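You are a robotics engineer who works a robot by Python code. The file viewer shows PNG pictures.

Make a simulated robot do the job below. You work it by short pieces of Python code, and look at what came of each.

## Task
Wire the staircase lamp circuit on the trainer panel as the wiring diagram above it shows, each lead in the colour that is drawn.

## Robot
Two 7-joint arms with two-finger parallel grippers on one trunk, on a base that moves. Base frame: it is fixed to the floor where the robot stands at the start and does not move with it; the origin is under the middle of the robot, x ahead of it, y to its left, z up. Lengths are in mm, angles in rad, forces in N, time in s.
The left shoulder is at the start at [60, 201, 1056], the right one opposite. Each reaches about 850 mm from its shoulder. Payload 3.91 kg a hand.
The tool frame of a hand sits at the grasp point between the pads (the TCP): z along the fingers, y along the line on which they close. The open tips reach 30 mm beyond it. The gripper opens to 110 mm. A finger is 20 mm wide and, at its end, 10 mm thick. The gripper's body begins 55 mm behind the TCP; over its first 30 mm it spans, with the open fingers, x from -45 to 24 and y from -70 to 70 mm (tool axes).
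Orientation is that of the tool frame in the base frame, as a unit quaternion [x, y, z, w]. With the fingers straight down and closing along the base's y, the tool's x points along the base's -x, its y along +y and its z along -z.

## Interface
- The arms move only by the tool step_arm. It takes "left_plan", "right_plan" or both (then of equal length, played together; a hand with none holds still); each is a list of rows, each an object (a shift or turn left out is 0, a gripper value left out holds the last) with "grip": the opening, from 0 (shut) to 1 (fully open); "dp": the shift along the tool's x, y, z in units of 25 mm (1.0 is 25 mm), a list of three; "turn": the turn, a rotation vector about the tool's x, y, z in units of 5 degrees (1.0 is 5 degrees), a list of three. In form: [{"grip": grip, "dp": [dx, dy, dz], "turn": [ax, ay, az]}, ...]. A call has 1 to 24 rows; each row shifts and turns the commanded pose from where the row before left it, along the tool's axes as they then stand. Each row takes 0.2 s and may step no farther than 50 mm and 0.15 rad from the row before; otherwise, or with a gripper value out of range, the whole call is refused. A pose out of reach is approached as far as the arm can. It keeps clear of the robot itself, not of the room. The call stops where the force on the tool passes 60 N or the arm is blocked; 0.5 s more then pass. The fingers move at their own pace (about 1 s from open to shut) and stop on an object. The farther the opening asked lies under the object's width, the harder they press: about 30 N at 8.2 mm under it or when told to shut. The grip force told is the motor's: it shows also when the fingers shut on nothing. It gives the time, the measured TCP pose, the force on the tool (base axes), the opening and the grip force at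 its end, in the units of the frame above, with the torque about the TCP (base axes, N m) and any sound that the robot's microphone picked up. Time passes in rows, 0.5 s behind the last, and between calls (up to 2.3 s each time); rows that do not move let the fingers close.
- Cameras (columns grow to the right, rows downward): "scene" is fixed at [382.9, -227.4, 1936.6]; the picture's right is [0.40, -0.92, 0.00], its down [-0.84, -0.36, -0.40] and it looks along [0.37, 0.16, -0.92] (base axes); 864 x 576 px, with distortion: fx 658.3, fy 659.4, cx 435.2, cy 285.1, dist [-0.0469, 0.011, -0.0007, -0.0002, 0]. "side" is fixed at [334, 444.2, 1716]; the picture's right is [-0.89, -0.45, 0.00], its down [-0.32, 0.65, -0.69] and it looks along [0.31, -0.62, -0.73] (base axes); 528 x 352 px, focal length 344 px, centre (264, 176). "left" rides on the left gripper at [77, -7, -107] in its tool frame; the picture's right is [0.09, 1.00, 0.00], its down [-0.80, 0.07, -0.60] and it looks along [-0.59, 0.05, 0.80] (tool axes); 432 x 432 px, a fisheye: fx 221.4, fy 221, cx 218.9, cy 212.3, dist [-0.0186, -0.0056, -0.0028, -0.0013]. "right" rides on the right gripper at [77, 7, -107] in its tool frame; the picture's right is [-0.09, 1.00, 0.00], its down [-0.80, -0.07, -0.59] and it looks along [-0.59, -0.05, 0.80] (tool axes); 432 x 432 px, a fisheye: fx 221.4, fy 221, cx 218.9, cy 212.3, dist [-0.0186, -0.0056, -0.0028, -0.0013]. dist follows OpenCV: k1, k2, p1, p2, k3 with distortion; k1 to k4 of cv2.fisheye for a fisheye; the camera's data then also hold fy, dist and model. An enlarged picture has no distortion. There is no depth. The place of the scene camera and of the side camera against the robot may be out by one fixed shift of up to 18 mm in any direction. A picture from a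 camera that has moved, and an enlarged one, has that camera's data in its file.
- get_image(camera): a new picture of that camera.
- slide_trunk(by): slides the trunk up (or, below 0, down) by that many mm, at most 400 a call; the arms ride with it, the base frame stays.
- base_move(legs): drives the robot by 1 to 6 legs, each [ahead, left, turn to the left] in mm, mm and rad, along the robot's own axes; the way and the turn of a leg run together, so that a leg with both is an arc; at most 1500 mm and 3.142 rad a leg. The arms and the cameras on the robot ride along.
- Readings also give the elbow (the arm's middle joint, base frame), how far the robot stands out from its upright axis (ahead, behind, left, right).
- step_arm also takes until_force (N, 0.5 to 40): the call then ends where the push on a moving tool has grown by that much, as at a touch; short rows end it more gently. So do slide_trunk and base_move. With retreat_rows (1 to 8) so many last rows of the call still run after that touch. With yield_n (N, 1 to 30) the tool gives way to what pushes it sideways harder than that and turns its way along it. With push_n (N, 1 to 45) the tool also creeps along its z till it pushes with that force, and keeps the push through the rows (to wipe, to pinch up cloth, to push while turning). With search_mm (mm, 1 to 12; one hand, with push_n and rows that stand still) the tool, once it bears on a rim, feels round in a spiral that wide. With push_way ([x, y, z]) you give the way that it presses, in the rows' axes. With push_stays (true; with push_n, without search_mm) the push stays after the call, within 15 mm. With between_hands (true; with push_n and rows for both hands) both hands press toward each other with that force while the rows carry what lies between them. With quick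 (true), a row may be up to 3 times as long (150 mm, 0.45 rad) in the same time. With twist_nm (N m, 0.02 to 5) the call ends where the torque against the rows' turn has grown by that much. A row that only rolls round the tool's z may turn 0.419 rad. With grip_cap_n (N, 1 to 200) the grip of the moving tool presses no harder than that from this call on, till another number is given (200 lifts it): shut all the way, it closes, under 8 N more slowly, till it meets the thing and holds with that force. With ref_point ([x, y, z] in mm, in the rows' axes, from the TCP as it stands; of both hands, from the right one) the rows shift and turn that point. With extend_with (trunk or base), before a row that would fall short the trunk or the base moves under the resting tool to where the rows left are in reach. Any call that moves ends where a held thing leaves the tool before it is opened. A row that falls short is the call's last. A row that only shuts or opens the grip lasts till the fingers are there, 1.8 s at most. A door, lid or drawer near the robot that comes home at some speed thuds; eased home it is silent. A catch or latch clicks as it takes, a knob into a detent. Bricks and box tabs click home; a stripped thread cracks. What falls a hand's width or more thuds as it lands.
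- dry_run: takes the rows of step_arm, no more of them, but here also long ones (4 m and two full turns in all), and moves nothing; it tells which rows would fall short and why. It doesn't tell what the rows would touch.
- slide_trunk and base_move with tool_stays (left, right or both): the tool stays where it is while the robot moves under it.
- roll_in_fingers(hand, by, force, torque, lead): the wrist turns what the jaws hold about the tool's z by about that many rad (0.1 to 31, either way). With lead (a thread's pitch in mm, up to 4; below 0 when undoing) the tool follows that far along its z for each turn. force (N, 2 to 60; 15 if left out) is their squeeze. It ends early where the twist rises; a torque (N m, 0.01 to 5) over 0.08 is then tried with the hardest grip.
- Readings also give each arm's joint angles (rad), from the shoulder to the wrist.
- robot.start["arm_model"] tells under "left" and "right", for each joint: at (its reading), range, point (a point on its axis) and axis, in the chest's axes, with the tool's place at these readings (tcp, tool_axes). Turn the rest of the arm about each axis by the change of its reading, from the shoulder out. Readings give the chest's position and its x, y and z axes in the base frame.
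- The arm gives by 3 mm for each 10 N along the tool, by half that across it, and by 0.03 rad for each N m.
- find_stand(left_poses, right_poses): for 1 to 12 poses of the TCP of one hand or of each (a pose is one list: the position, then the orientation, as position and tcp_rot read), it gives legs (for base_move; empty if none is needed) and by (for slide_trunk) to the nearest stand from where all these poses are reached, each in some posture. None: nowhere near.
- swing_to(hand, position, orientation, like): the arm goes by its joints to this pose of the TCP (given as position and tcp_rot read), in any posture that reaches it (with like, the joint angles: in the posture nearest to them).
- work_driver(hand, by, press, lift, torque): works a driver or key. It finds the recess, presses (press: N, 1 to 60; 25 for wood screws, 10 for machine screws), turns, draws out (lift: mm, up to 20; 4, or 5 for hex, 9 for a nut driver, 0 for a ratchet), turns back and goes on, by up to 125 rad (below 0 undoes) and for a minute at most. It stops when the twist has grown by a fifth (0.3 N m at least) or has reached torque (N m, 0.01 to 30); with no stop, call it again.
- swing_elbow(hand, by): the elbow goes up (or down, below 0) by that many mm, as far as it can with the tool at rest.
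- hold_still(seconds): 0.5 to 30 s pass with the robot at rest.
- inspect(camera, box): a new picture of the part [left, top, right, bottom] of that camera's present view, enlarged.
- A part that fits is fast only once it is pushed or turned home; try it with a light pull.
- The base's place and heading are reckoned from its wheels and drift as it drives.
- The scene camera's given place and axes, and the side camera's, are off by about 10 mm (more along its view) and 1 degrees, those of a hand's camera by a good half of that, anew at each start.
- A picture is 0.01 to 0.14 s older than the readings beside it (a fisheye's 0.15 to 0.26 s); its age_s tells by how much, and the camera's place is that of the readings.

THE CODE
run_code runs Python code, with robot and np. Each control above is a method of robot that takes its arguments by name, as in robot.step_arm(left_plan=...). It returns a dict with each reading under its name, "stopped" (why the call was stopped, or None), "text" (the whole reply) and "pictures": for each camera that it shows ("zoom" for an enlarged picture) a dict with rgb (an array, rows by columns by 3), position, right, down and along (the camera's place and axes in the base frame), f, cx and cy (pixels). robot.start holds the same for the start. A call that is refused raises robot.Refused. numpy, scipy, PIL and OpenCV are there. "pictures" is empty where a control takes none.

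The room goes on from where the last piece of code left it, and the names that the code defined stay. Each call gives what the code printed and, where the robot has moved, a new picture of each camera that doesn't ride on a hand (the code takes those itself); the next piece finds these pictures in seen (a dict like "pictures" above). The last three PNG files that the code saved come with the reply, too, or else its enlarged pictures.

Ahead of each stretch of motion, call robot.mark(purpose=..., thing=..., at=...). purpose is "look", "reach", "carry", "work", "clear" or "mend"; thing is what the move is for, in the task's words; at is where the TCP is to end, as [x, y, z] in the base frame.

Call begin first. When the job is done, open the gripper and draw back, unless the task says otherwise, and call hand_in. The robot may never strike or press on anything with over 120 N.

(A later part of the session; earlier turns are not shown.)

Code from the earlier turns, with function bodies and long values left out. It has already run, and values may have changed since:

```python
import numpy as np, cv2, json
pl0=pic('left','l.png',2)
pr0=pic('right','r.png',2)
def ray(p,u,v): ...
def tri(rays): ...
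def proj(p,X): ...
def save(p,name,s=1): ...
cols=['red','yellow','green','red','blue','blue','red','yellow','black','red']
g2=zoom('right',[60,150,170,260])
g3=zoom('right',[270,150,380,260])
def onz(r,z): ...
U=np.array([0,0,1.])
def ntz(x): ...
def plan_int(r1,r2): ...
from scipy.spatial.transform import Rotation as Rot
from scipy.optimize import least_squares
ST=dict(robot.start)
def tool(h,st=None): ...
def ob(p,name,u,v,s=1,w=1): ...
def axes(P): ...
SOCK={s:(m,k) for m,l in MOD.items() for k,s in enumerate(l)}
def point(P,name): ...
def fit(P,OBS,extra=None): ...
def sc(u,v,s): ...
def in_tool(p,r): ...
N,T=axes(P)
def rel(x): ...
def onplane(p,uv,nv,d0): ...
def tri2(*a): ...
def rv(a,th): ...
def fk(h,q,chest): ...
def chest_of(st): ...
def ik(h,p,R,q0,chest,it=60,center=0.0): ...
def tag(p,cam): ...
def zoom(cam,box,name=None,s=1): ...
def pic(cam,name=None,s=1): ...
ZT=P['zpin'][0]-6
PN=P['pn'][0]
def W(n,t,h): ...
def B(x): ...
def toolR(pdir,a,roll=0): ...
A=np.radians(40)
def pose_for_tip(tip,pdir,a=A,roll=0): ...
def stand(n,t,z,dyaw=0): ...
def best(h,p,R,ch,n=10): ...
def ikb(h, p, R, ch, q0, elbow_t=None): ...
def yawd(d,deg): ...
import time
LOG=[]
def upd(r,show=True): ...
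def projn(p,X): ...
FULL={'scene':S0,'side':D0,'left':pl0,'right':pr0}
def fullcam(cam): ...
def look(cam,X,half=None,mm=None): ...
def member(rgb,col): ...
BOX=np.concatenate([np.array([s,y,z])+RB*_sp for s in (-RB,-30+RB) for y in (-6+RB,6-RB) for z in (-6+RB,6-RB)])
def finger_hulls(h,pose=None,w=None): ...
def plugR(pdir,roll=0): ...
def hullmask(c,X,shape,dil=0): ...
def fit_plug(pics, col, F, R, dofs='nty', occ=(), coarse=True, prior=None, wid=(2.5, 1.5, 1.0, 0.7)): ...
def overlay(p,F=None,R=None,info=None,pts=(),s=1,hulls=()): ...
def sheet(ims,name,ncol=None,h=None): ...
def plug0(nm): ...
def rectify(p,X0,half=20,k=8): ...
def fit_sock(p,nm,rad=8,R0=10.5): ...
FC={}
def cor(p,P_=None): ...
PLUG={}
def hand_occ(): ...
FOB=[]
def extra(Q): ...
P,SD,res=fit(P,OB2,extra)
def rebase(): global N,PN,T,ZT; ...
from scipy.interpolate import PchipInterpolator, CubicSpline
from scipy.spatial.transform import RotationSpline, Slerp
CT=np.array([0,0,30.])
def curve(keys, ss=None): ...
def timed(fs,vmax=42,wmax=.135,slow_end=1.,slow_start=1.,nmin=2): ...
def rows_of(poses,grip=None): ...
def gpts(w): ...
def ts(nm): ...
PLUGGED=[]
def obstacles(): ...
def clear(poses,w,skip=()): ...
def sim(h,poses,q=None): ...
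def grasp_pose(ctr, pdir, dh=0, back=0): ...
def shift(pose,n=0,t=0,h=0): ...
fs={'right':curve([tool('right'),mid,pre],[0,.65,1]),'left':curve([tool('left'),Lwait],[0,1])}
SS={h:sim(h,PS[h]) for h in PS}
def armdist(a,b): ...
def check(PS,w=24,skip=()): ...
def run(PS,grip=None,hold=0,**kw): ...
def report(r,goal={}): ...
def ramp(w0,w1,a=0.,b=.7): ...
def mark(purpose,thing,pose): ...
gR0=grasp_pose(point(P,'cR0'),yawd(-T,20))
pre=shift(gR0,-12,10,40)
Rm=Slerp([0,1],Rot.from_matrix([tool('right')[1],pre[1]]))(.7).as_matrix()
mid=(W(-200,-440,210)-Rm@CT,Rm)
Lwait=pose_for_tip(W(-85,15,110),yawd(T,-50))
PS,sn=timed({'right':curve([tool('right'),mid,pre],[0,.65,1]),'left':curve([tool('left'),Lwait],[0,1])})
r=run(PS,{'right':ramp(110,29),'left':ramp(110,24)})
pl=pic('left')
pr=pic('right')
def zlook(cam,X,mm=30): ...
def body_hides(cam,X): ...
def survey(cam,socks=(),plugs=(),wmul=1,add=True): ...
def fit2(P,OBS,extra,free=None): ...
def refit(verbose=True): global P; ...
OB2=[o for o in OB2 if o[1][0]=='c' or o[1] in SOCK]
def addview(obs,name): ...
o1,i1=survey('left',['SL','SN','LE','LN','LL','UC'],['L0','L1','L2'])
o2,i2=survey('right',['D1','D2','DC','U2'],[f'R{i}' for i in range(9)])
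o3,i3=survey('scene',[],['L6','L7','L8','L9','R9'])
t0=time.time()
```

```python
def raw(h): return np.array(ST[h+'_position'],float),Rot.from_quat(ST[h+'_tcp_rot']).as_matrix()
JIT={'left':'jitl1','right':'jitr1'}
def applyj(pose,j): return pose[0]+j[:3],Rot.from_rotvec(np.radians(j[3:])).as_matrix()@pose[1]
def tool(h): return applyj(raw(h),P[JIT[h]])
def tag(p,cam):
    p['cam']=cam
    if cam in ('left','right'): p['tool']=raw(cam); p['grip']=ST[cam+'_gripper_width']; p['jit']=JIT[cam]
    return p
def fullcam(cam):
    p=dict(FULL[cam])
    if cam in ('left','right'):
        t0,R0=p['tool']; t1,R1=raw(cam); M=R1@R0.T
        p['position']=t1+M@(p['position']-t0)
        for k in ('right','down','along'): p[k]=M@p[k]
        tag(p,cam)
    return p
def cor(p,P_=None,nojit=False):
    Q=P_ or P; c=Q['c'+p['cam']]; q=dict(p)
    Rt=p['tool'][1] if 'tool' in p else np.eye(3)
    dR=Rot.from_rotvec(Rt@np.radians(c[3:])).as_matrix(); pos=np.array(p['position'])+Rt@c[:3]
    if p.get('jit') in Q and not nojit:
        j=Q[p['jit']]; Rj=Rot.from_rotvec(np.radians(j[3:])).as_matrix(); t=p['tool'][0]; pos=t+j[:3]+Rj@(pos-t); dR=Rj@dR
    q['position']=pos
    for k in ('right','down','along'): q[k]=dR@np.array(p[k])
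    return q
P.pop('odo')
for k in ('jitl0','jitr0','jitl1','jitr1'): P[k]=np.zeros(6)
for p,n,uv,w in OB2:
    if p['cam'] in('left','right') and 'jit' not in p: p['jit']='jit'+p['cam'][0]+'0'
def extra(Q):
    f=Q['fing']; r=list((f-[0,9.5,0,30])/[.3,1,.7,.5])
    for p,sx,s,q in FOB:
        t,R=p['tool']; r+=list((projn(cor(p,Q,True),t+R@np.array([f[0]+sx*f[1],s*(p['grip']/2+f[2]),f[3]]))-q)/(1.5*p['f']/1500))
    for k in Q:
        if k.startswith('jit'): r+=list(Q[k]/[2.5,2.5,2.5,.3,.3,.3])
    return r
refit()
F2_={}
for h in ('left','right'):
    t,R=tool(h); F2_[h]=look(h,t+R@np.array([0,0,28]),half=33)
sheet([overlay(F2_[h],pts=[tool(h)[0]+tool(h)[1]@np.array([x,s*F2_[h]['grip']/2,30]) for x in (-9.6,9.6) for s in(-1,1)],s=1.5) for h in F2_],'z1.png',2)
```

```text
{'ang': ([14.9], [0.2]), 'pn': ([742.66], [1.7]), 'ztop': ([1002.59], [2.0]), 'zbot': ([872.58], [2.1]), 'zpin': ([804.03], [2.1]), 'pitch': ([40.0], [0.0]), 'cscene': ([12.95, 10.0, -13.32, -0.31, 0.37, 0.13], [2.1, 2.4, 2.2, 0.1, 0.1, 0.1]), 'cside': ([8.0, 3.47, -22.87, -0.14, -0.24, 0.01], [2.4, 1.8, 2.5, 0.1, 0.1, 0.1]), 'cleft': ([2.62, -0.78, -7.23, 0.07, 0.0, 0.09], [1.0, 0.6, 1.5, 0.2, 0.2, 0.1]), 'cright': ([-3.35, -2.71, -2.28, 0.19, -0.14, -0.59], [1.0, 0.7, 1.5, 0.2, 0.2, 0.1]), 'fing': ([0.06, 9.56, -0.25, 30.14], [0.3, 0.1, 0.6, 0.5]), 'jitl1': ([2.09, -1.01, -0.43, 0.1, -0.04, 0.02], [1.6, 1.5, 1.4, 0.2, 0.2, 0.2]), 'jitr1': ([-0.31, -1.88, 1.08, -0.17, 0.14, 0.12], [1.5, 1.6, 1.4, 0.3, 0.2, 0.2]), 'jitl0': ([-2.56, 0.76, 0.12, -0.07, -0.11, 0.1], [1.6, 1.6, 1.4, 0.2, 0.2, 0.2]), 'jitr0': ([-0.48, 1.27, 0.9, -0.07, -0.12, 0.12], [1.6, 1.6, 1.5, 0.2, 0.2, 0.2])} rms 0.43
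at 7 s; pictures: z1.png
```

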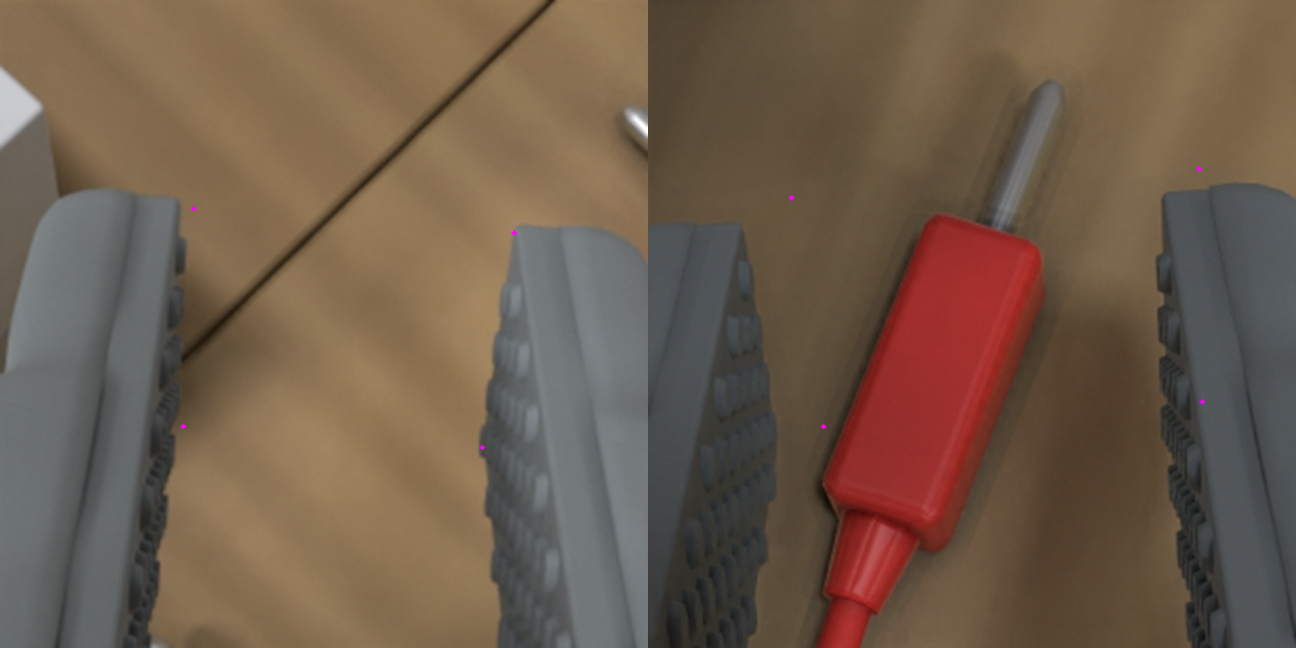

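```python
for nm,p in (('l start',pl0),('l0',FC['left',1]),('l1',F2_['left']),('r start',pr0),('r0',FC['right',1]),('r1',F2_['right'])):
    t,R=p['tool']; M=R.T@np.array([p[k] for k in('right','down','along')]).T
    nom=np.array([77,-7 if nm[0]=='l' else 7,-107.])
    print(nm,R.T@(p['position']-t),'TCP-implied minus cam',t+R@nom-p['position'],M.T.round(4).tolist())
for h in ('left','right'):
    x,R,_,_=fk(h,ST[h+'_joint angles'],chest_of(ST)); print(h,'reading - fk',raw(h)[0]-x,np.degrees(Rot.from_matrix(raw(h)[1]@R.T).as_rotvec()))
print(LOG[-1]['text'])
```

```text
l start [  77.8   -4.9 -106.1] TCP-implied minus cam [ 0.8 -2.1  0.9] [[0.0884, 0.9961, -0.0012], [-0.8013, 0.0704, -0.594], [-0.5916, 0.0534, 0.8044]]
l0 [  77.37   -5.61 -105.37] TCP-implied minus cam [ 0.55 -1.33  1.63] [[0.0875, 0.9962, 0.0001], [-0.8019, 0.0706, -0.5933], [-0.5911, 0.0519, 0.805]]
l1 [  78.3    -6.56 -105.49] TCP-implied minus cam [-1.5  -1.37 -0.02] [[0.0869, 0.9962, -0.0039], [-0.8012, 0.0676, -0.5945], [-0.5921, 0.0548, 0.8041]]
r start [  78.51    9.   -106.14] TCP-implied minus cam [ 1.51 -2.    0.85] [[-0.0874, 0.9962, -0.0005], [-0.8004, -0.0705, -0.5953], [-0.593, -0.0517, 0.8036]]
r0 [  78.57    9.4  -105.98] TCP-implied minus cam [ 1.88 -2.17  1.01] [[-0.0877, 0.9961, -0.0013], [-0.8001, -0.0713, -0.5956], [-0.5934, -0.0513, 0.8033]]
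r1 [  77.      6.47 -106.42] TCP-implied minus cam [-0.69  0.06  0.37] [[-0.0882, 0.9961, -0.0001], [-0.8003, -0.0708, -0.5953], [-0.5931, -0.0523, 0.8035]]
left reading - fk [-0.07 -0.32 -1.78] [0.07 0.11 0.28]
right reading - fk [ 0.22 -0.36 -1.42] [-0.01  0.04 -0.07]
clock: 7.2
left_position: [602.5, 137.1, 927.7]
left_tcp_rot: [0.805, 0.417, 0.375, -0.195]
left_wrist_force: [0.3, 0.2, -0.6]
left_wrist_torque: [0.0, 0.0, 0.02]
left_gripper_width: 24.1
left_gripper_force: 0.1
left_joint angles: [-0.353, 0.752, -0.206, 1.868, -1.634, 0.881, -0.829]
left_elbow: [337.6, 71.3, 1310.6]
right_position: [762.6, -229.3, 865.1]
right_tcp_rot: [0.803, -0.42, 0.376, 0.196]
right_wrist_force: [0.5, -0.2, -0.4]
right_wrist_torque: [0.03, -0.02, -0.01]
right_gripper_width: 29.2
right_gripper_force: 0.1
right_joint angles: [-0.117, 1.318, 0.389, 1.052, -1.679, 1.454, -1.014]
right_elbow: [495.5, -315.9, 1148.5]
left joints allow a turn about the tool's z of: [2.094, -3.84]
right joints allow a turn about the tool's z of: [4.014, -1.92]
trunk travel left (down, up): [-500.0, 90.0]
robot x, y, heading: [87.5, -176.7, 0.129]
stands out: [696.0, 287.0, 292.0, 287.0]
chest position: [93.5, -172.3, 1054.3]
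chest axes: [[0.9912, 0.1326, -0.0026], [-0.1326, 0.9912, -0.0002], [0.0025, 0.0005, 1.0]]
at 7 s; pictures: none, as the robot has not moved
```

```python
MOUNT={}
for h,s in (('left',1),('right',-1)):
    M=np.array([[s*.0875,.9962,0],[-.801,s*.0704,-.5945],[-.5922,s*.052,.8041]]).T; u_,_,v_=np.linalg.svd(M); MOUNT[h]=(np.array([77,-7*s,-107.]),u_@v_)
def implied(p):
    m,M=MOUNT[p['cam']]; Cm=np.array([p[k] for k in('right','down','along')]).T; u_,_,v_=np.linalg.svd(Cm); R=u_@v_@M.T
    return np.array(p['position'])-R@m,R
def tag(p,cam):
    p['cam']=cam
    if cam in ('left','right'): p['tool']=implied(p); p['grip']=ST[cam+'_gripper_width']; p['jit']=JIT[cam]
    return p
CUR={}
def fullcam(cam):
    if cam not in('left','right'): return FULL[cam]
    if cam not in CUR or CUR[cam][0]!=len(LOG): CUR[cam]=(len(LOG),pic(cam))
    p=CUR[cam][1]; p['jit']=JIT[cam]; return p
def raw(h): return fullcam(h)['tool']
for p in [o[0] for o in OB2]+[o[0] for o in FOB]+list(F2_.values()):
    if p['cam'] in('left','right'): p['tool']=implied(p)
for h,s,q in (('left',-1,(181,198)),('left',1,(518,226)),('right',-1,(741-648,224)),('right',1,(1162-648,192))): FOB.append((F2_[h],1,s,np.array(sc(*q,1.5))))
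def extra(Q):
    f=Q['fing']; r=list((f-[0,9.5,0,30])/[.3,1,.7,.5])
    for p,sx,s,q in FOB:
        t,R=p['tool']; r+=list((projn(cor(p,Q,True),t+R@np.array([f[0]+sx*f[1],s*(p['grip']/2+f[2]),f[3]]))-q)/(2*p['f']/1500))
    for k in Q:
        if k.startswith('jit'): r+=list(Q[k]/[2,2,2,.25,.25,.25])
    return r
refit(); print(np.array(extra(P)[4:4+2*len(FOB)]))
def fpts(h,w=None):
    t,R=tool(h); f=P['fing']; w=ST[h+'_gripper_width'] if w is None else w
    return [t+R@np.array([f[0]+sx*f[1],s*(w/2+f[2]),f[3]]) for sx in(-1,1) for s in(-1,1)]
R=PLUG['R0']; F=point(P,'cR0')+15*R[:,0]; F2,R2,inf=fit_plug([F2_['right']],'red',F,R,occ=finger_hulls('right'),coarse=5); print(B(F),B(F2),inf['n'],inf['med'],inf['bias'])
sheet([overlay(F2_['left'],pts=fpts('left')),overlay(F2_['right'],F2,R2,pts=fpts('right'))],'z1.png',2)
```

```text
{'ang': ([14.78], [0.1]), 'pn': ([742.05], [1.3]), 'ztop': ([1004.52], [1.3]), 'zbot': ([874.55], [1.3]), 'zpin': ([805.94], [1.3]), 'pitch': ([40.0], [0.0]), 'cscene': ([11.58, 10.57, -11.59, -0.31, 0.37, 0.02], [1.9, 2.2, 1.6, 0.1, 0.1, 0.1]), 'cside': ([7.89, 4.01, -20.97, -0.13, -0.25, -0.11], [2.0, 1.6, 1.9, 0.1, 0.1, 0.1]), 'cleft': ([4.66, 0.43, -8.24, 0.06, -0.0, 0.09], [0.6, 0.5, 0.7, 0.2, 0.2, 0.1]), 'cright': ([-0.54, 0.14, -3.95, 0.2, -0.18, -0.52], [0.6, 0.5, 0.7, 0.2, 0.2, 0.1]), 'fing': ([-0.02, 9.72, 0.8, 30.09], [0.3, 0.1, 0.1, 0.5]), 'jitl1': ([0.15, -0.6, -0.67, 0.11, -0.02, -0.08], [1.3, 1.2, 1.2, 0.2, 0.2, 0.2]), 'jitr1': ([0.06, -0.07, -0.04, -0.14, 0.13, 0.09], [1.2, 1.2, 1.2, 0.2, 0.2, 0.2]), 'jitl0': ([-1.63, 0.39, 0.81, -0.06, -0.12, -0.01], [1.3, 1.3, 1.2, 0.2, 0.2, 0.1]), 'jitr0': ([0.61, -0.25, 0.91, -0.08, -0.11, 0.06], [1.3, 1.3, 1.3, 0.2, 0.2, 0.1])} rms 0.42
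[-0.37  0.13  0.39 -0.11  0.15  0.08  0.06  0.14 -0.54  0.18  0.12  0.1   0.02  0.44 -0.15 -0.26 -0.06  0.13 -0.18 -0.37  0.58 -0.65 -0.01  0.15]
[ -47.42 -460.57    6.  ] [ -47.64 -460.33    6.  ] 111 0.19 0.19
at 7 s; pictures: z1.png
```

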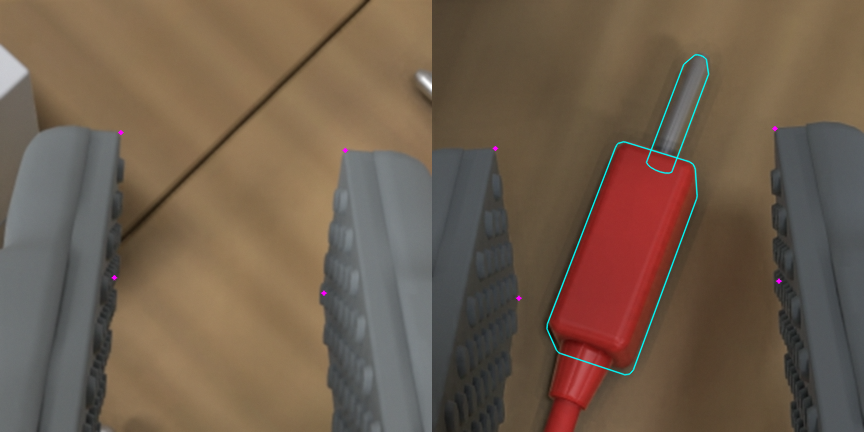

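```python
def line(a,b,steps):
    # poses from a to b at the given fractions
    sl=Slerp([0,1],Rot.from_matrix([a[1],b[1]])); ca,cb=a[0]+a[1]@CT,b[0]+b[1]@CT; out=[]
    for s in steps: R=sl(s).as_matrix(); out.append((ca+(cb-ca)*s-R@CT,R))
    return out
def lowcorner(h):
    t,R=tool(h); w=ST[h+'_gripper_width']; return min(B(t+R@np.array([-10,s*(w/2+y),30]))[2] for s in(-1,1) for y in(0,6))
ctr=F2-15*R2[:,0]
g=grasp_pose(ctr,yawd(-T,20)); a=tool('right')
f=curve([a,shift(g,0,0,16),shift(g,0,0,3)],[0,.7,1]); ps=list(zip(*f(np.linspace(0,1,9))))+[shift(g,h=x) for x in (1.5,0,-1.2,-2.4)]
PS={'right':ps}; check(PS,29)
mark('reach','red lead nearest the panel, right plug',g)
r=run(PS,until_force=3); print(r['text'][-300:]); print('low corner',lowcorner('right'),B(tool('right')[0]+tool('right')[1]@CT)-B(g[0]+g[1]@CT))
z=look('right',ctr,half=40); F3,R3,inf=fit_plug([z],'red',F2,R2,occ=finger_hulls('right'),coarse=4); print(B(F3),inf['n'],inf['med'])
sheet([overlay(z,F3,R3,pts=fpts('right'))],'z1.png')
```

```text
rows 12 arms apart 191 0 R elbow t -420
   right {'panel': (2.1, 12), 'usw': (22.3, 2), 'table(fing)': (-2.4, 12)} ikerr 0.0 q end [-0.33  1.39 -0.16  0.97 -1.23  1.15 -1.04] minJ4,J6 0.97 1.15
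   every row is in reach
t 10.4 stopped stopped in row 12 (right hand): the force on the tool changed by as much as was asked; the commanded pose now lies on the row's line, as far along as the tool got {"right joints allow a turn about the tool's z of": [4.014, -1.92], 'stopped in row 12 (right hand)': "the force on the tool changed by as much as was asked; the commanded pose now lies on the row's line, as far along as the tool got"} chest z 1054.3
   right err [-1.82  0.09  2.03] rot 0.16 F [ 0.81 -0.84  0.4 ] w 29.2 0.1 q [-0.1   1.4   0.35  0.98 -1.7   1.4  -1.01] elbow [-333. -431.  317.]
 287.0]
chest position: [93.6, -172.2, 1054.3]
chest axes: [[0.9912, 0.1326, -0.0027], [-0.1326, 0.9912, -0.0002], [0.0026, 0.0006, 1.0]]
stopped in row 12 (right hand): the force on the tool changed by as much as was asked; the commanded pose now lies on the row's line, as far along as the tool got
low corner -0.38283473911917554 [-1.79  0.08 -0.35]
[ -49.22 -460.05    6.  ] 111 0.23
at 10 s; pictures: scene, side, z1.png
```

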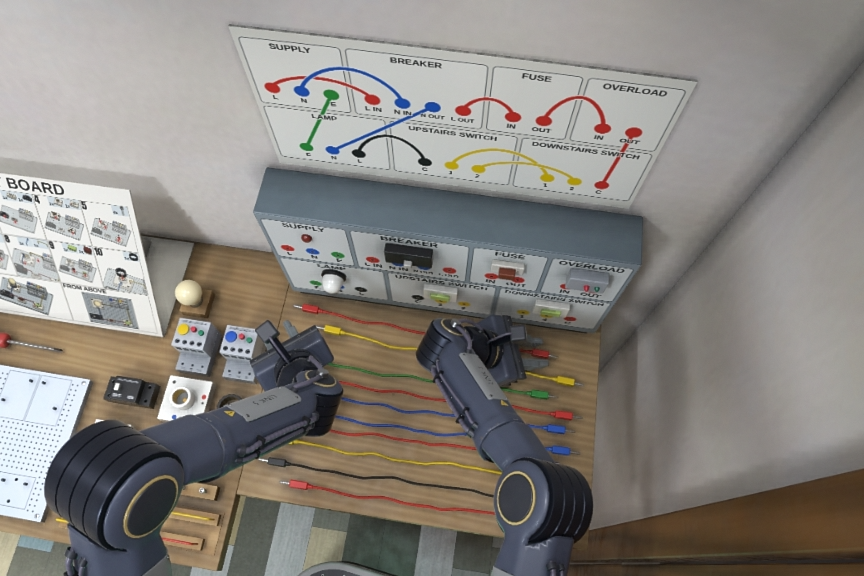

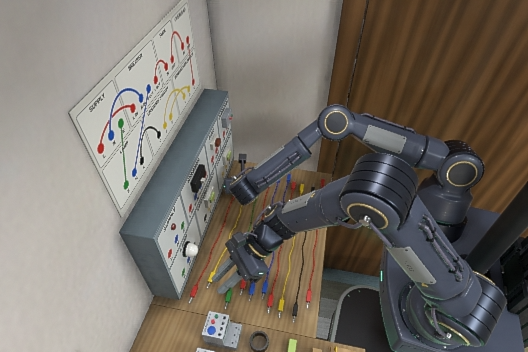

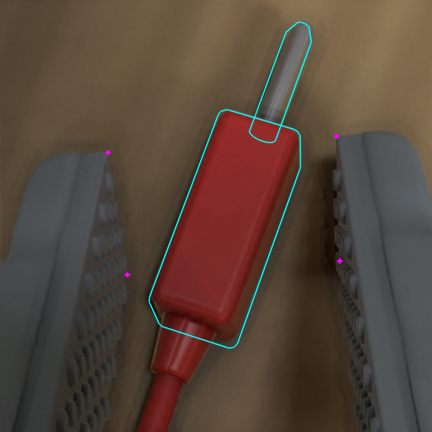

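```python
def gpts(w):
    o=[]
    for s in (-1,1):
        for x in (-10,10):
            for z,th in ((30,8),(26,10),(15,10),(6,10),(4,15),(-10,15),(-30,15),(-45,17),(-55,17)): o+=[[x,s*(w/2+th),z],[x,s*w/2,z]]
    nf=len(o)
    for x in (-28,-14,0,12,25):
        for y in np.linspace(-55,55,9):
            for z in (-55,-65,-75,-85,-95,-105): o.append([x,y,z])
    for y in (-25,0,25):
        for z in (-75,-100,-125): o.append([-48,y,z])
    for z in (-120,-150,-180,-205,-250):
        for a in np.linspace(0,2*np.pi,12,endpoint=False): o.append([(45 if z>-160 else 55)*np.cos(a),(45 if z>-160 else 55)*np.sin(a),z])
    for x in (60,92):
        for y in (-22,22):
            for z in (-95,-130): o.append([x,y,z])
    return np.array(o,float),nf
t,R=tool('left'); G,nf=gpts(24); X=t+G@R.T
ims=[]
for cam in ('scene','side'):
    z=look(cam,t-R[:,2]*60,mm=105); ims.append(overlay(z,hulls=[X[nf:nf+270],X[nf+270:nf+279],X[-8:]]+finger_hulls('left')[:4],s=864/z['rgb'].shape[1]))
sheet(ims,'z1.png',1)
```

```text
at 10 s; pictures: z1.png
```

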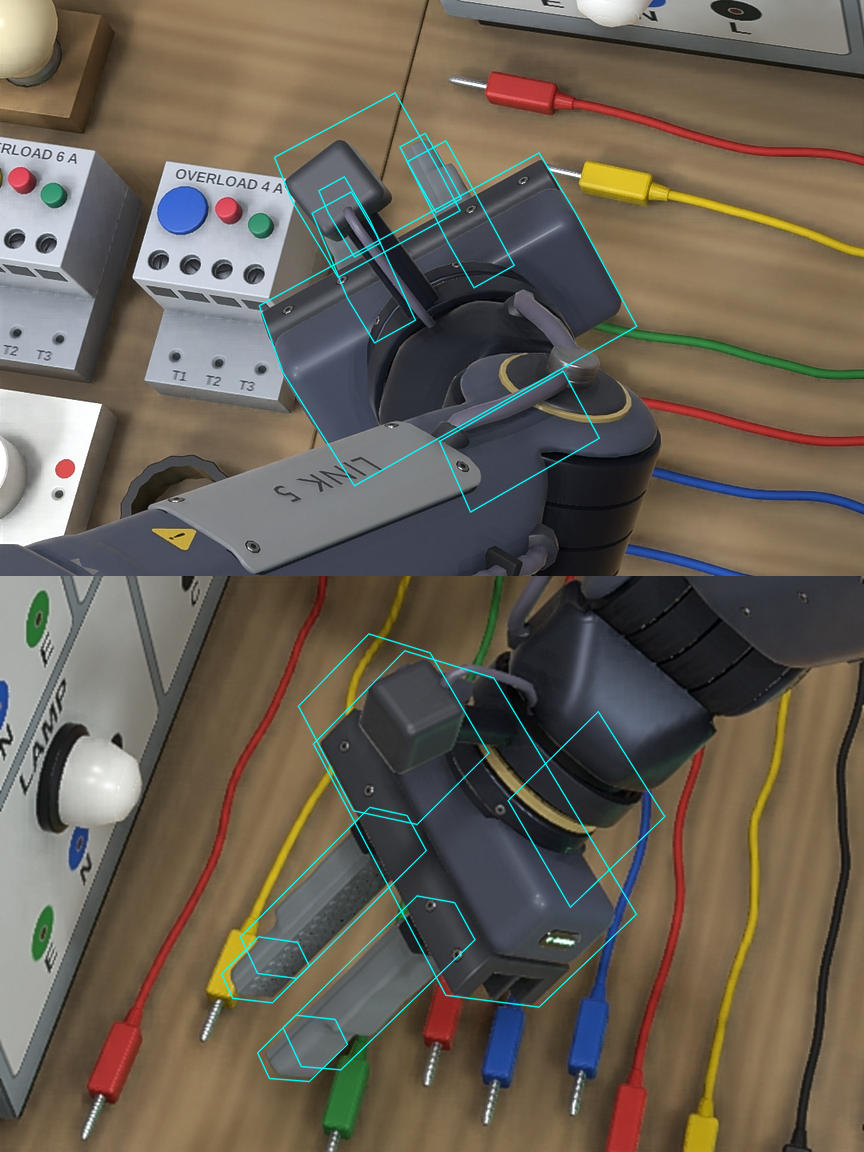

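```python
cL0=point(P,'cL0'); print(B(cL0),np.degrees(np.arctan2(PLUG['L0'][:,0]@N,PLUG['L0'][:,0]@T)),B(point(P,'cL1')),ts('LN'),P['zbot']-ZT)
def dense(w):
    G,nf=gpts(w); ex=[[x,s*(w/2+(10 if z>5 else 15)),z] for s in(-1,1) for x in(-10,10) for z in np.arange(-50,27,4)]
    ex+=[[x,s*55,z] for s in(-1,1) for x in np.arange(-28,26,4.4) for z in np.arange(-105,-54,4)]
    return np.r_[G,ex]
def gpose(ctr,psi,rho,a,w,side=1,dh=0,back=0,lat=0):
    pd=yawd(T*side,-psi*side); R=toolR(pd,np.radians(a),-np.radians(rho)*side)
    c=np.array(ctr)+pd*(2.5-back)+R[:,1]*lat; p=c-R@CT
    low=min(B(p+R@np.array([-10,s*(w/2+y),z]))[2] for s in(-1,1) for y,z in((0,30),(8,30),(10,26)))
    return p+U*(dh-low),R
def near(pose,w):
    X=pose[0]+dense(w)@pose[1].T; b=np.stack([X@N-PN,X@T,X[:,2]-ZT],1)
    box=lambda lo,hi:np.linalg.norm(np.maximum(0,np.maximum(np.array(lo)-b,b-np.array(hi))),axis=1).min()
    rad=np.hypot(b[:,1]-ts('LN'),b[:,2]-(P['zbot'][0]-ZT+50))
    bulb=min((np.hypot(rad,np.minimum(0,b[:,0]+14))-18.5).min(),np.hypot(np.maximum(0,rad-23),np.minimum(0,b[:,0]+7)).min())
    l1=B(point(P,'cL1'))
    return dict(panel=box([0,-540,20],[110,14,308]),bulb=bulb,L1=min(box(l1-[7,15,6],l1+[7,15,6]),box(l1+[-2,15,-2],l1+[4,33,2])),table=b[X.shape[0]*0+72:][(dense(w)[72:,2]<-50),2].min())
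for a in (40,36):
  for psi in (15,20,25):
    for rho in (8,12,16):
        mis=np.radians(psi-4); w=(12*np.cos(np.radians(rho))+8*np.sin(np.radians(rho)))/np.cos(mis)+20*np.tan(mis)+4
        g=gpose(cL0,psi,rho,a,w); print(a,psi,rho,round(w,1),{k:round(float(v),1) for k,v in near(g,w).items()},B(g[0]+g[1]@np.array([0,0,-205])).round())
```

```text
[-24.5 -24.6   6. ] 4.655060336143873 [-58.47 -73.23   6.  ] -80.05049244166204 [74.61]
40 15 8 21.1 {'panel': 0.0, 'bulb': 3.0, 'L1': 6.9, 'table': 35.4} [ -91. -191.  160.]
40 15 12 21.5 {'panel': 0.0, 'bulb': 0.0, 'L1': 6.5, 'table': 32.4} [-101. -188.  159.]
40 15 16 21.9 {'panel': 3.1, 'bulb': -0.5, 'L1': 6.1, 'table': 29.3} [-111. -185.  158.]
40 20 8 23.3 {'panel': 0.0, 'bulb': 4.0, 'L1': 7.3, 'table': 35.5} [-105. -184.  160.]
40 20 12 23.7 {'panel': 4.3, 'bulb': 1.9, 'L1': 7.1, 'table': 32.6} [-115. -181.  159.]
40 20 16 24.0 {'panel': 5.3, 'bulb': 0.3, 'L1': 6.8, 'table': 29.6} [-124. -177.  158.]
40 25 8 25.6 {'panel': 2.8, 'bulb': 6.4, 'L1': 8.8, 'table': 35.7} [-119. -177.  160.]
40 25 12 26.0 {'panel': 3.5, 'bulb': 4.7, 'L1': 8.7, 'table': 32.9} [-128. -172.  160.]
40 25 16 26.4 {'panel': 4.2, 'bulb': 2.1, 'L1': 8.5, 'table': 29.9} [-137. -168.  158.]
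36 15 8 21.1 {'panel': 0.0, 'bulb': 6.8, 'L1': 6.2, 'table': 29.8} [ -92. -201.  147.]
36 15 12 21.5 {'panel': 0.0, 'bulb': 5.8, 'L1': 5.5, 'table': 27.1} [-101. -198.  147.]
36 15 16 21.9 {'panel': 2.1, 'bulb': 3.3, 'L1': 4.8, 'table': 24.1} [-110. -196.  146.]
36 20 8 23.3 {'panel': 0.1, 'bulb': 11.0, 'L1': 6.1, 'table': 29.9} [-107. -194.  148.]
36 20 12 23.7 {'panel': 4.7, 'bulb': 7.3, 'L1': 5.8, 'table': 27.3} [-116. -191.  147.]
36 20 16 24.0 {'panel': 5.6, 'bulb': 7.0, 'L1': 5.3, 'table': 24.4} [-124. -188.  146.]
36 25 8 25.6 {'panel': 3.2, 'bulb': 12.5, 'L1': 7.5, 'table': 30.1} [-121. -187.  148.]
36 25 12 26.0 {'panel': 3.9, 'bulb': 10.6, 'L1': 7.4, 'table': 27.6} [-130. -183.  147.]
36 25 16 26.4 {'panel': 4.5, 'bulb': 8.1, 'L1': 7.1, 'table': 24.7} [-138. -179.  146.]
at 10 s; pictures: none, as the robot has not moved
```

```python
def along_tool(pose,d): return pose[0]+pose[1][:,2]*d,pose[1]
gL0=gpose(cL0,22,12,36,25)
for d in (0,-8,-16,-24,-32,-45): print(d,{k:round(float(v),1) for k,v in near(along_tool(gL0,d),25).items()})
preL=shift(along_tool(gL0,-40),-4,0,2); print({k:round(float(v),1) for k,v in near(preL,25).items()})
# the right hand's true pose from the plug it sees
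P['jitr2']=P['jitr1']+np.r_[F2-F3,0,0,0]*[1,1,0,0,0,0]+[0,0,.38,0,0,0]; JIT['right']='jitr2'
a=tool('right'); hold=pose_for_tip(W(-70,-385,55),yawd(N,-15))
Rm=Slerp([0,1],Rot.from_matrix([a[1],hold[1]]))(.12).as_matrix(); up=(a[0]+a[1]@CT-N*10+T*8+U*25-Rm@CT,Rm)
l0=tool('left'); Rm=Slerp([0,1],Rot.from_matrix([l0[1],preL[1]]))(.8).as_matrix(); lm=(preL[0]+preL[1]@CT-N*28+U*18-Rm@CT,Rm)
PS,sn=timed({'right':curve([a,up,hold,hold],[0,.2,.8,1]),'left':curve([l0,l0,lm,preL],[0,.15,.75,1])},vmax=30,wmax=.12); check(PS,25)
print([round(min(near(p,25).values()),1) for p in PS['left']])
```

```text
0 {'panel': 4.2, 'bulb': 8.5, 'L1': 6.3, 'table': 27.5}
-8 {'panel': 7.5, 'bulb': 8.4, 'L1': 6.2, 'table': 32.1}
-16 {'panel': 10.8, 'bulb': 9.7, 'L1': 6.3, 'table': 36.7}
-24 {'panel': 14.2, 'bulb': 12.0, 'L1': 6.5, 'table': 41.3}
-32 {'panel': 17.5, 'bulb': 14.9, 'L1': 10.4, 'table': 45.9}
-45 {'panel': 22.9, 'bulb': 22.6, 'L1': 15.0, 'table': 53.3}
{'panel': 24.8, 'bulb': 20.2, 'L1': 15.9, 'table': 52.5}
rows 11 arms apart 124 11 R elbow t -437
   right {'panel': (11.6, 0), 'table(fing)': (-0.0, 0)} ikerr 0.0 q end [-0.25  0.92 -0.02  1.83 -2.25  0.67 -0.79] minJ4,J6 0.98 0.66
   left {'panel': (24.8, 11), 'bulb': (14.4, 11)} ikerr 0.0 q end [-0.44  1.25 -0.35  1.26 -1.18  1.08 -0.63] minJ4,J6 1.26 0.86
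   every row is in reach
[np.float64(75.8), np.float64(75.8), np.float64(74.4), np.float64(68.3), np.float64(62.2), np.float64(56.5), np.float64(51.6), np.float64(47.5), np.float64(44.5), np.float64(33.7), np.float64(19.4), np.float64(15.9)]
at 10 s; pictures: scene, side
```

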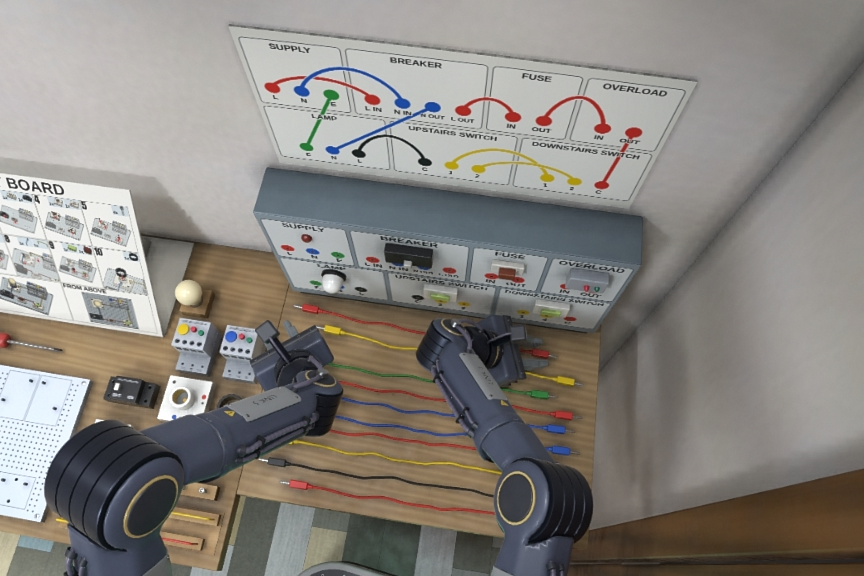

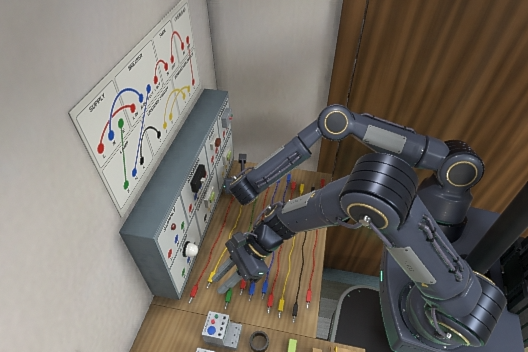

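```python
hold=pose_for_tip(W(-70,-385,55),yawd(N,-6))
PS,sn=timed({'right':curve([a,up,hold,hold],[0,.2,.85,1]),'left':curve([l0,l0,lm,preL],[0,.15,.75,1])},vmax=30,wmax=.12)
mark('carry','red lead for BREAKER L OUT to FUSE IN',hold)
rr=[{'grip':0.0}]+rows_of(PS['right']); ll=[{'dp':[0,0,0]}]+rows_of(PS['left'])
r=upd(robot.step_arm(left_plan=ll,right_plan=rr)); report(r,{h:PS[h][-1] for h in PS})
pl=pic('left');pr=pic('right'); sheet([pl['rgb'],pr['rgb']],'z1.png',2,560)
```

```text
t 14.3 stopped None {"left joints allow a turn about the tool's z of": [2.443, -4.712], "right joints allow a turn about the tool's z of": [4.887, -2.967]} chest z 1052.6
   right err [ 1.87 -1.13  0.08] rot 0.39 F [0.3  0.75 0.  ] w 10.9 29.9 q [ 0.12  0.91  0.36  1.87 -2.4   0.73 -1.04] elbow [-414. -529.  440.]
   left err [-0.68 -0.78 -0.39] rot 0.32 F [0.06 1.02 0.4 ] w 24.1 0.1 q [-0.35  1.22 -0.18  1.27 -1.32  1.18 -0.59] elbow [-328.  -98.  402.]
at 14 s; pictures: scene, side, z1.png
```

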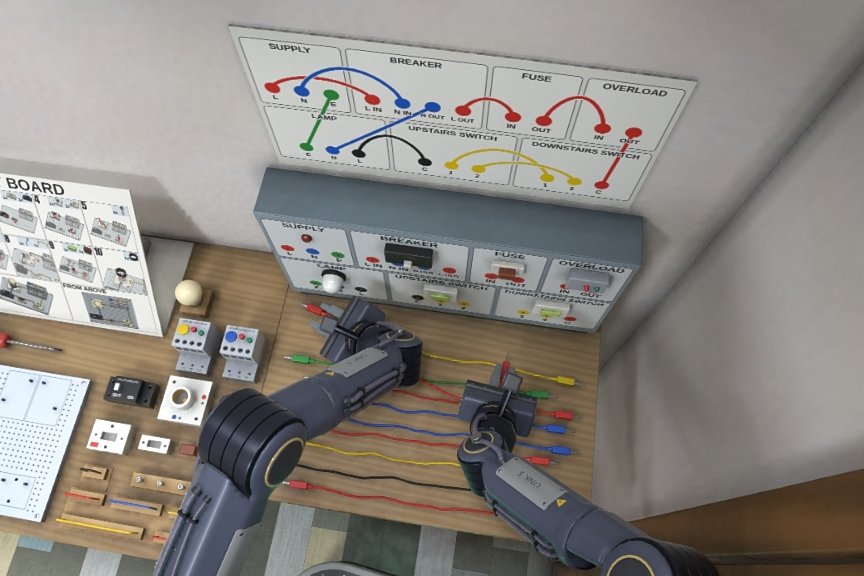

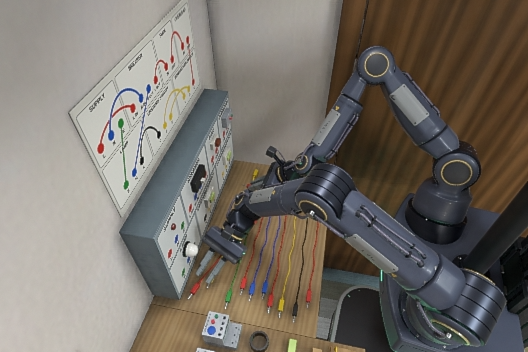

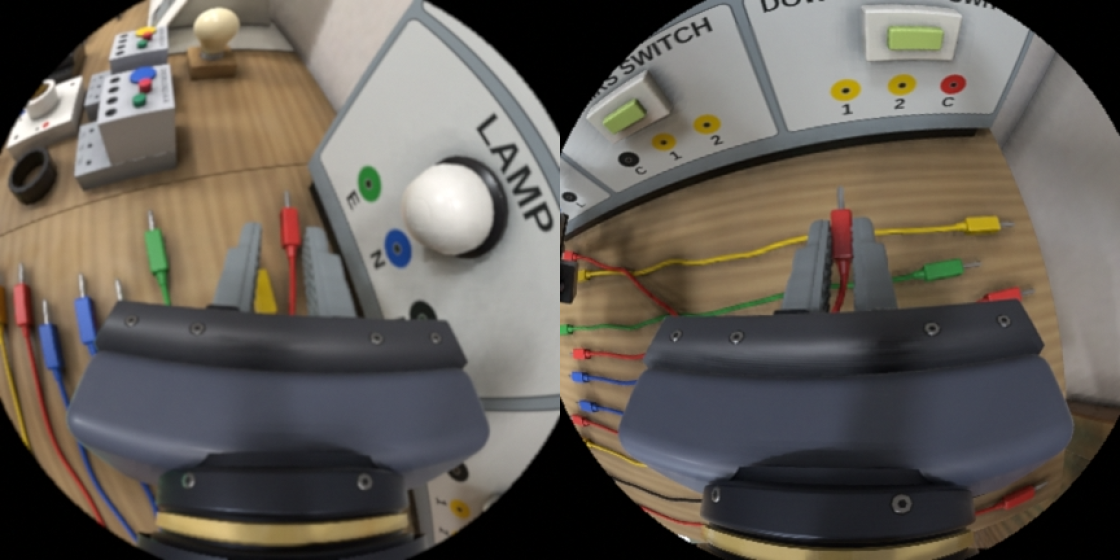

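```python
def locate(h,socks,plugs=(),prior=None,sd=(2,.2),quiet=False,keep=False):
    # correction of this stop's pose from the sockets (and resting plugs) that the hand's camera sees
    key=f'jit{h[0]}{len(LOG)}x'; P[key]=np.zeros(6) if prior is None else np.array(prior,float); JIT[h]=key; j0=P[key].copy()
    import io,contextlib
    buf=io.StringIO()
    with contextlib.redirect_stdout(buf): obs,ims=survey(h,socks,plugs)
    def f(j):
        Q=dict(P); Q[key]=j; r=[]
        for p,n,uv,w in obs: r+=list((projn(cor(p,Q),point(P,n))-uv)*w)
        return np.r_[r,(j-j0)/np.repeat(sd,3)]
    s=least_squares(f,j0,loss='soft_l1',f_scale=2); P[key]=s.x; cov=np.linalg.inv(s.jac.T@s.jac)
    if not quiet: print(h,'sees',[o[1] for o in obs],'corr',ntz(s.x[:3]),s.x[3:],'sd',np.sqrt(np.diag(cov))[:3],'res',np.abs(s.fun[:-6]).max().round(1) if obs else None)
    if keep: OB2.extend(obs); KEEP.add(key)
    return obs,ims
KEEP={'jitl0','jitr0','jitl1','jitr1'}
o,i1=locate('left',['LE','LN','LL'],['L2','L3','L4','L5','L6'],keep=True)
o,i2=locate('right',['UC','U1','U2','D1','D2','DC'],['R1','R2'],keep=True)
R=plugR(yawd(T,-20)); F=point(P,'cL0')-T*6+15*R[:,0]; zl=look('left',F-10*R[:,0],mm=36); zs=look('scene',F-10*R[:,0],mm=36)
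FL,RL,inf=fit_plug([zl],'red',F,R,occ=finger_hulls('left'),coarse=14,wid=(3,2.5,1.5,1,.7)); print('L0',B(FL-15*RL[:,0]),np.degrees(np.arctan2(RL[:,0]@N,RL[:,0]@T)),inf['n'],inf['med'])
def nominal_in_hand(a=A,along=0):
    p=np.array([np.sin(a),0,np.cos(a)]); up=np.array([np.cos(a),0,-np.sin(a)])
    return CT+p*(12.5+along)-up*(10*np.cos(a)-6),np.array([p,np.cross(up,p),up]).T
t,Rt=tool('right'); f0,r0=nominal_in_hand(); zr=look('right',t+Rt@f0,half=36)
FR,RR,inf2=fit_plug([zr],'red',t+Rt@f0,Rt@r0,dofs='tny',occ=finger_hulls('right')[:0],coarse=False); print('in hand',r0.T@(Rt.T@(FR-t)-f0),np.degrees(Rot.from_matrix((Rt@r0).T@RR).as_rotvec()),inf2['n'],inf2['med'])
sheet([overlay(zl,FL,RL),overlay(zs,FL,RL),overlay(zr,FR,RR,pts=fpts('right'))],'z1.png',3,432)
def swivel(h,st):
    ch=chest_of(st); x,R,pts,ax=fk(h,st[h+'_joint angles'],ch); d=pts[5]-pts[1]; d/=np.linalg.norm(d); e=pts[3]-pts[1]; e-=d*(e@d); u=U-d*(U@d)
    return np.degrees(np.arctan2(np.cross(u,e)@d,u@e))
for st in LOG: print([round(swivel(h,st),1) for h in('left','right')])
```

```text
left sees ['LE', 'LN', 'cL2', 'cL6'] corr [-1.33 -0.74  2.09] [0.04 0.13 0.07] sd [0.32 0.22 0.3 ] res 1.2
right sees ['UC', 'U1', 'U2', 'D1', 'D2', 'DC', 'cR1', 'cR2'] corr [-0.74 -0.19  0.02] [0.   0.07 0.16] sd [0.18 0.23 0.34] res 0.9
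L0 [-25.26 -32.76   6.  ] 16.726959051780153 110 0.35
in hand [ 1.54 -0.02  0.  ] [-0.   -0.    1.07] 83 0.17
[np.float64(-21.8), np.float64(32.1)]
[np.float64(-11.7), np.float64(41.2)]
[np.float64(-11.7), np.float64(40.3)]
[np.float64(-9.7), np.float64(36.4)]
at 14 s; pictures: z1.png
```

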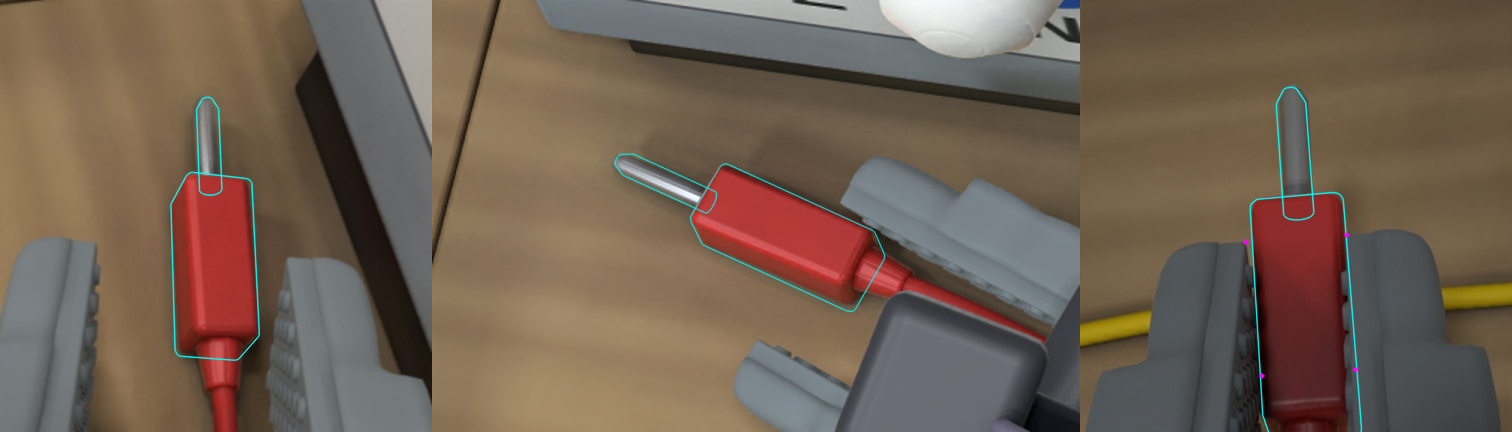

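```python
cL0=FL-15*RL[:,0]
for psi,rho,w in ((22,12,22),(22,8,21),(25,8,22),(26,6,22),(28,4,23),(30,0,22),(32,0,23)):
    g=gpose(cL0,psi,rho,36,w); print(psi,rho,w,[{k:round(float(v),1) for k,v in near(along_tool(g,d),w).items()} for d in (0,-20)])
print({k:round(float(v),1) for k,v in near(tool('left'),24).items()})
```

```text
22 12 22 [{'panel': 6.3, 'bulb': 12.8, 'L1': 3.7, 'table': 27.1}, {'panel': 14.6, 'bulb': 16.3, 'L1': 5.3, 'table': 38.6}]
22 8 21 [{'panel': 3.1, 'bulb': 16.2, 'L1': 4.2, 'table': 29.8}, {'panel': 10.7, 'bulb': 17.9, 'L1': 5.7, 'table': 41.4}]
25 8 22 [{'panel': 5.6, 'bulb': 17.4, 'L1': 3.7, 'table': 29.8}, {'panel': 13.9, 'bulb': 19.6, 'L1': 5.0, 'table': 41.5}]
26 6 22 [{'panel': 5.2, 'bulb': 16.4, 'L1': 3.8, 'table': 30.2}, {'panel': 13.4, 'bulb': 21.5, 'L1': 5.0, 'table': 41.9}]
28 4 23 [{'panel': 4.6, 'bulb': 15.2, 'L1': 3.7, 'table': 30.5}, {'panel': 12.9, 'bulb': 24.2, 'L1': 4.6, 'table': 42.2}]
30 0 22 [{'panel': 3.4, 'bulb': 12.3, 'L1': 4.1, 'table': 31.0}, {'panel': 11.5, 'bulb': 29.2, 'L1': 4.8, 'table': 42.7}]
32 0 23 [{'panel': 4.5, 'bulb': 13.8, 'L1': 4.4, 'table': 31.0}, {'panel': 12.9, 'bulb': 30.2, 'L1': 4.6, 'table': 42.7}]
{'panel': 27.4, 'bulb': 20.7, 'L1': 17.3, 'table': 55.3}
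at 14 s; pictures: none, as the robot has not moved
```

```python
g=gpose(cL0,28,4,40,22,back=1); a=tool('left')
f=curve([a,along_tool(g,-18),shift(along_tool(g,-2),h=2)],[0,.6,1]); ps=list(zip(*f(np.linspace(0,1,9))))+[shift(g,h=x) for x in (1.5,0,-1.2,-2.4)]
cl=[near(p,22) for p in ps[:-1]]; print({k:round(min(c[k] for c in cl),1) for k in cl[0]})
assert min(min(c.values()) for c in cl)>3
PS={'left':ps}; mark('reach','red lead nearest the panel, left plug',g)
r=run(PS,{'left':22},until_force=3); print('low corner',lowcorner('left'))
z=look('left',cL0,half=40); F3,R3,inf=fit_plug([z],'red',FL,RL,occ=finger_hulls('left'),coarse=4); print(B(F3)-B(FL),inf['n'],inf['med'])
sheet([overlay(z,F3,R3,pts=fpts('left')),pic('left')['rgb']],'z1.png')
```

```text
{'panel': np.float64(3.7), 'bulb': np.float64(10.6), 'L1': np.float64(3.5), 'table': np.float64(36.7)}
t 17.4 stopped stopped in row 12 (left hand): the force on the tool changed by as much as was asked; the commanded pose now lies on the row's line, as far along as the tool got {"left joints allow a turn about the tool's z of": [2.094, -5.061], 'stopped in row 12 (left hand)': "the force on the tool changed by as much as was asked; the commanded pose now lies on the row's line, as far along as the tool got"} chest z 1052.5
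   left err [-0.29  2.18  3.74] rot 0.34 F [ 0.26 -0.59 -0.5 ] w 21.9 0.1 q [-0.25  1.24 -0.16  1.21 -1.33  1.08 -0.83] elbow [-312.  -77.  381.]
low corner 1.5251434020449324
[-1.81  3.02  0.  ] 99 0.17
at 17 s; pictures: scene, side, z1.png
```

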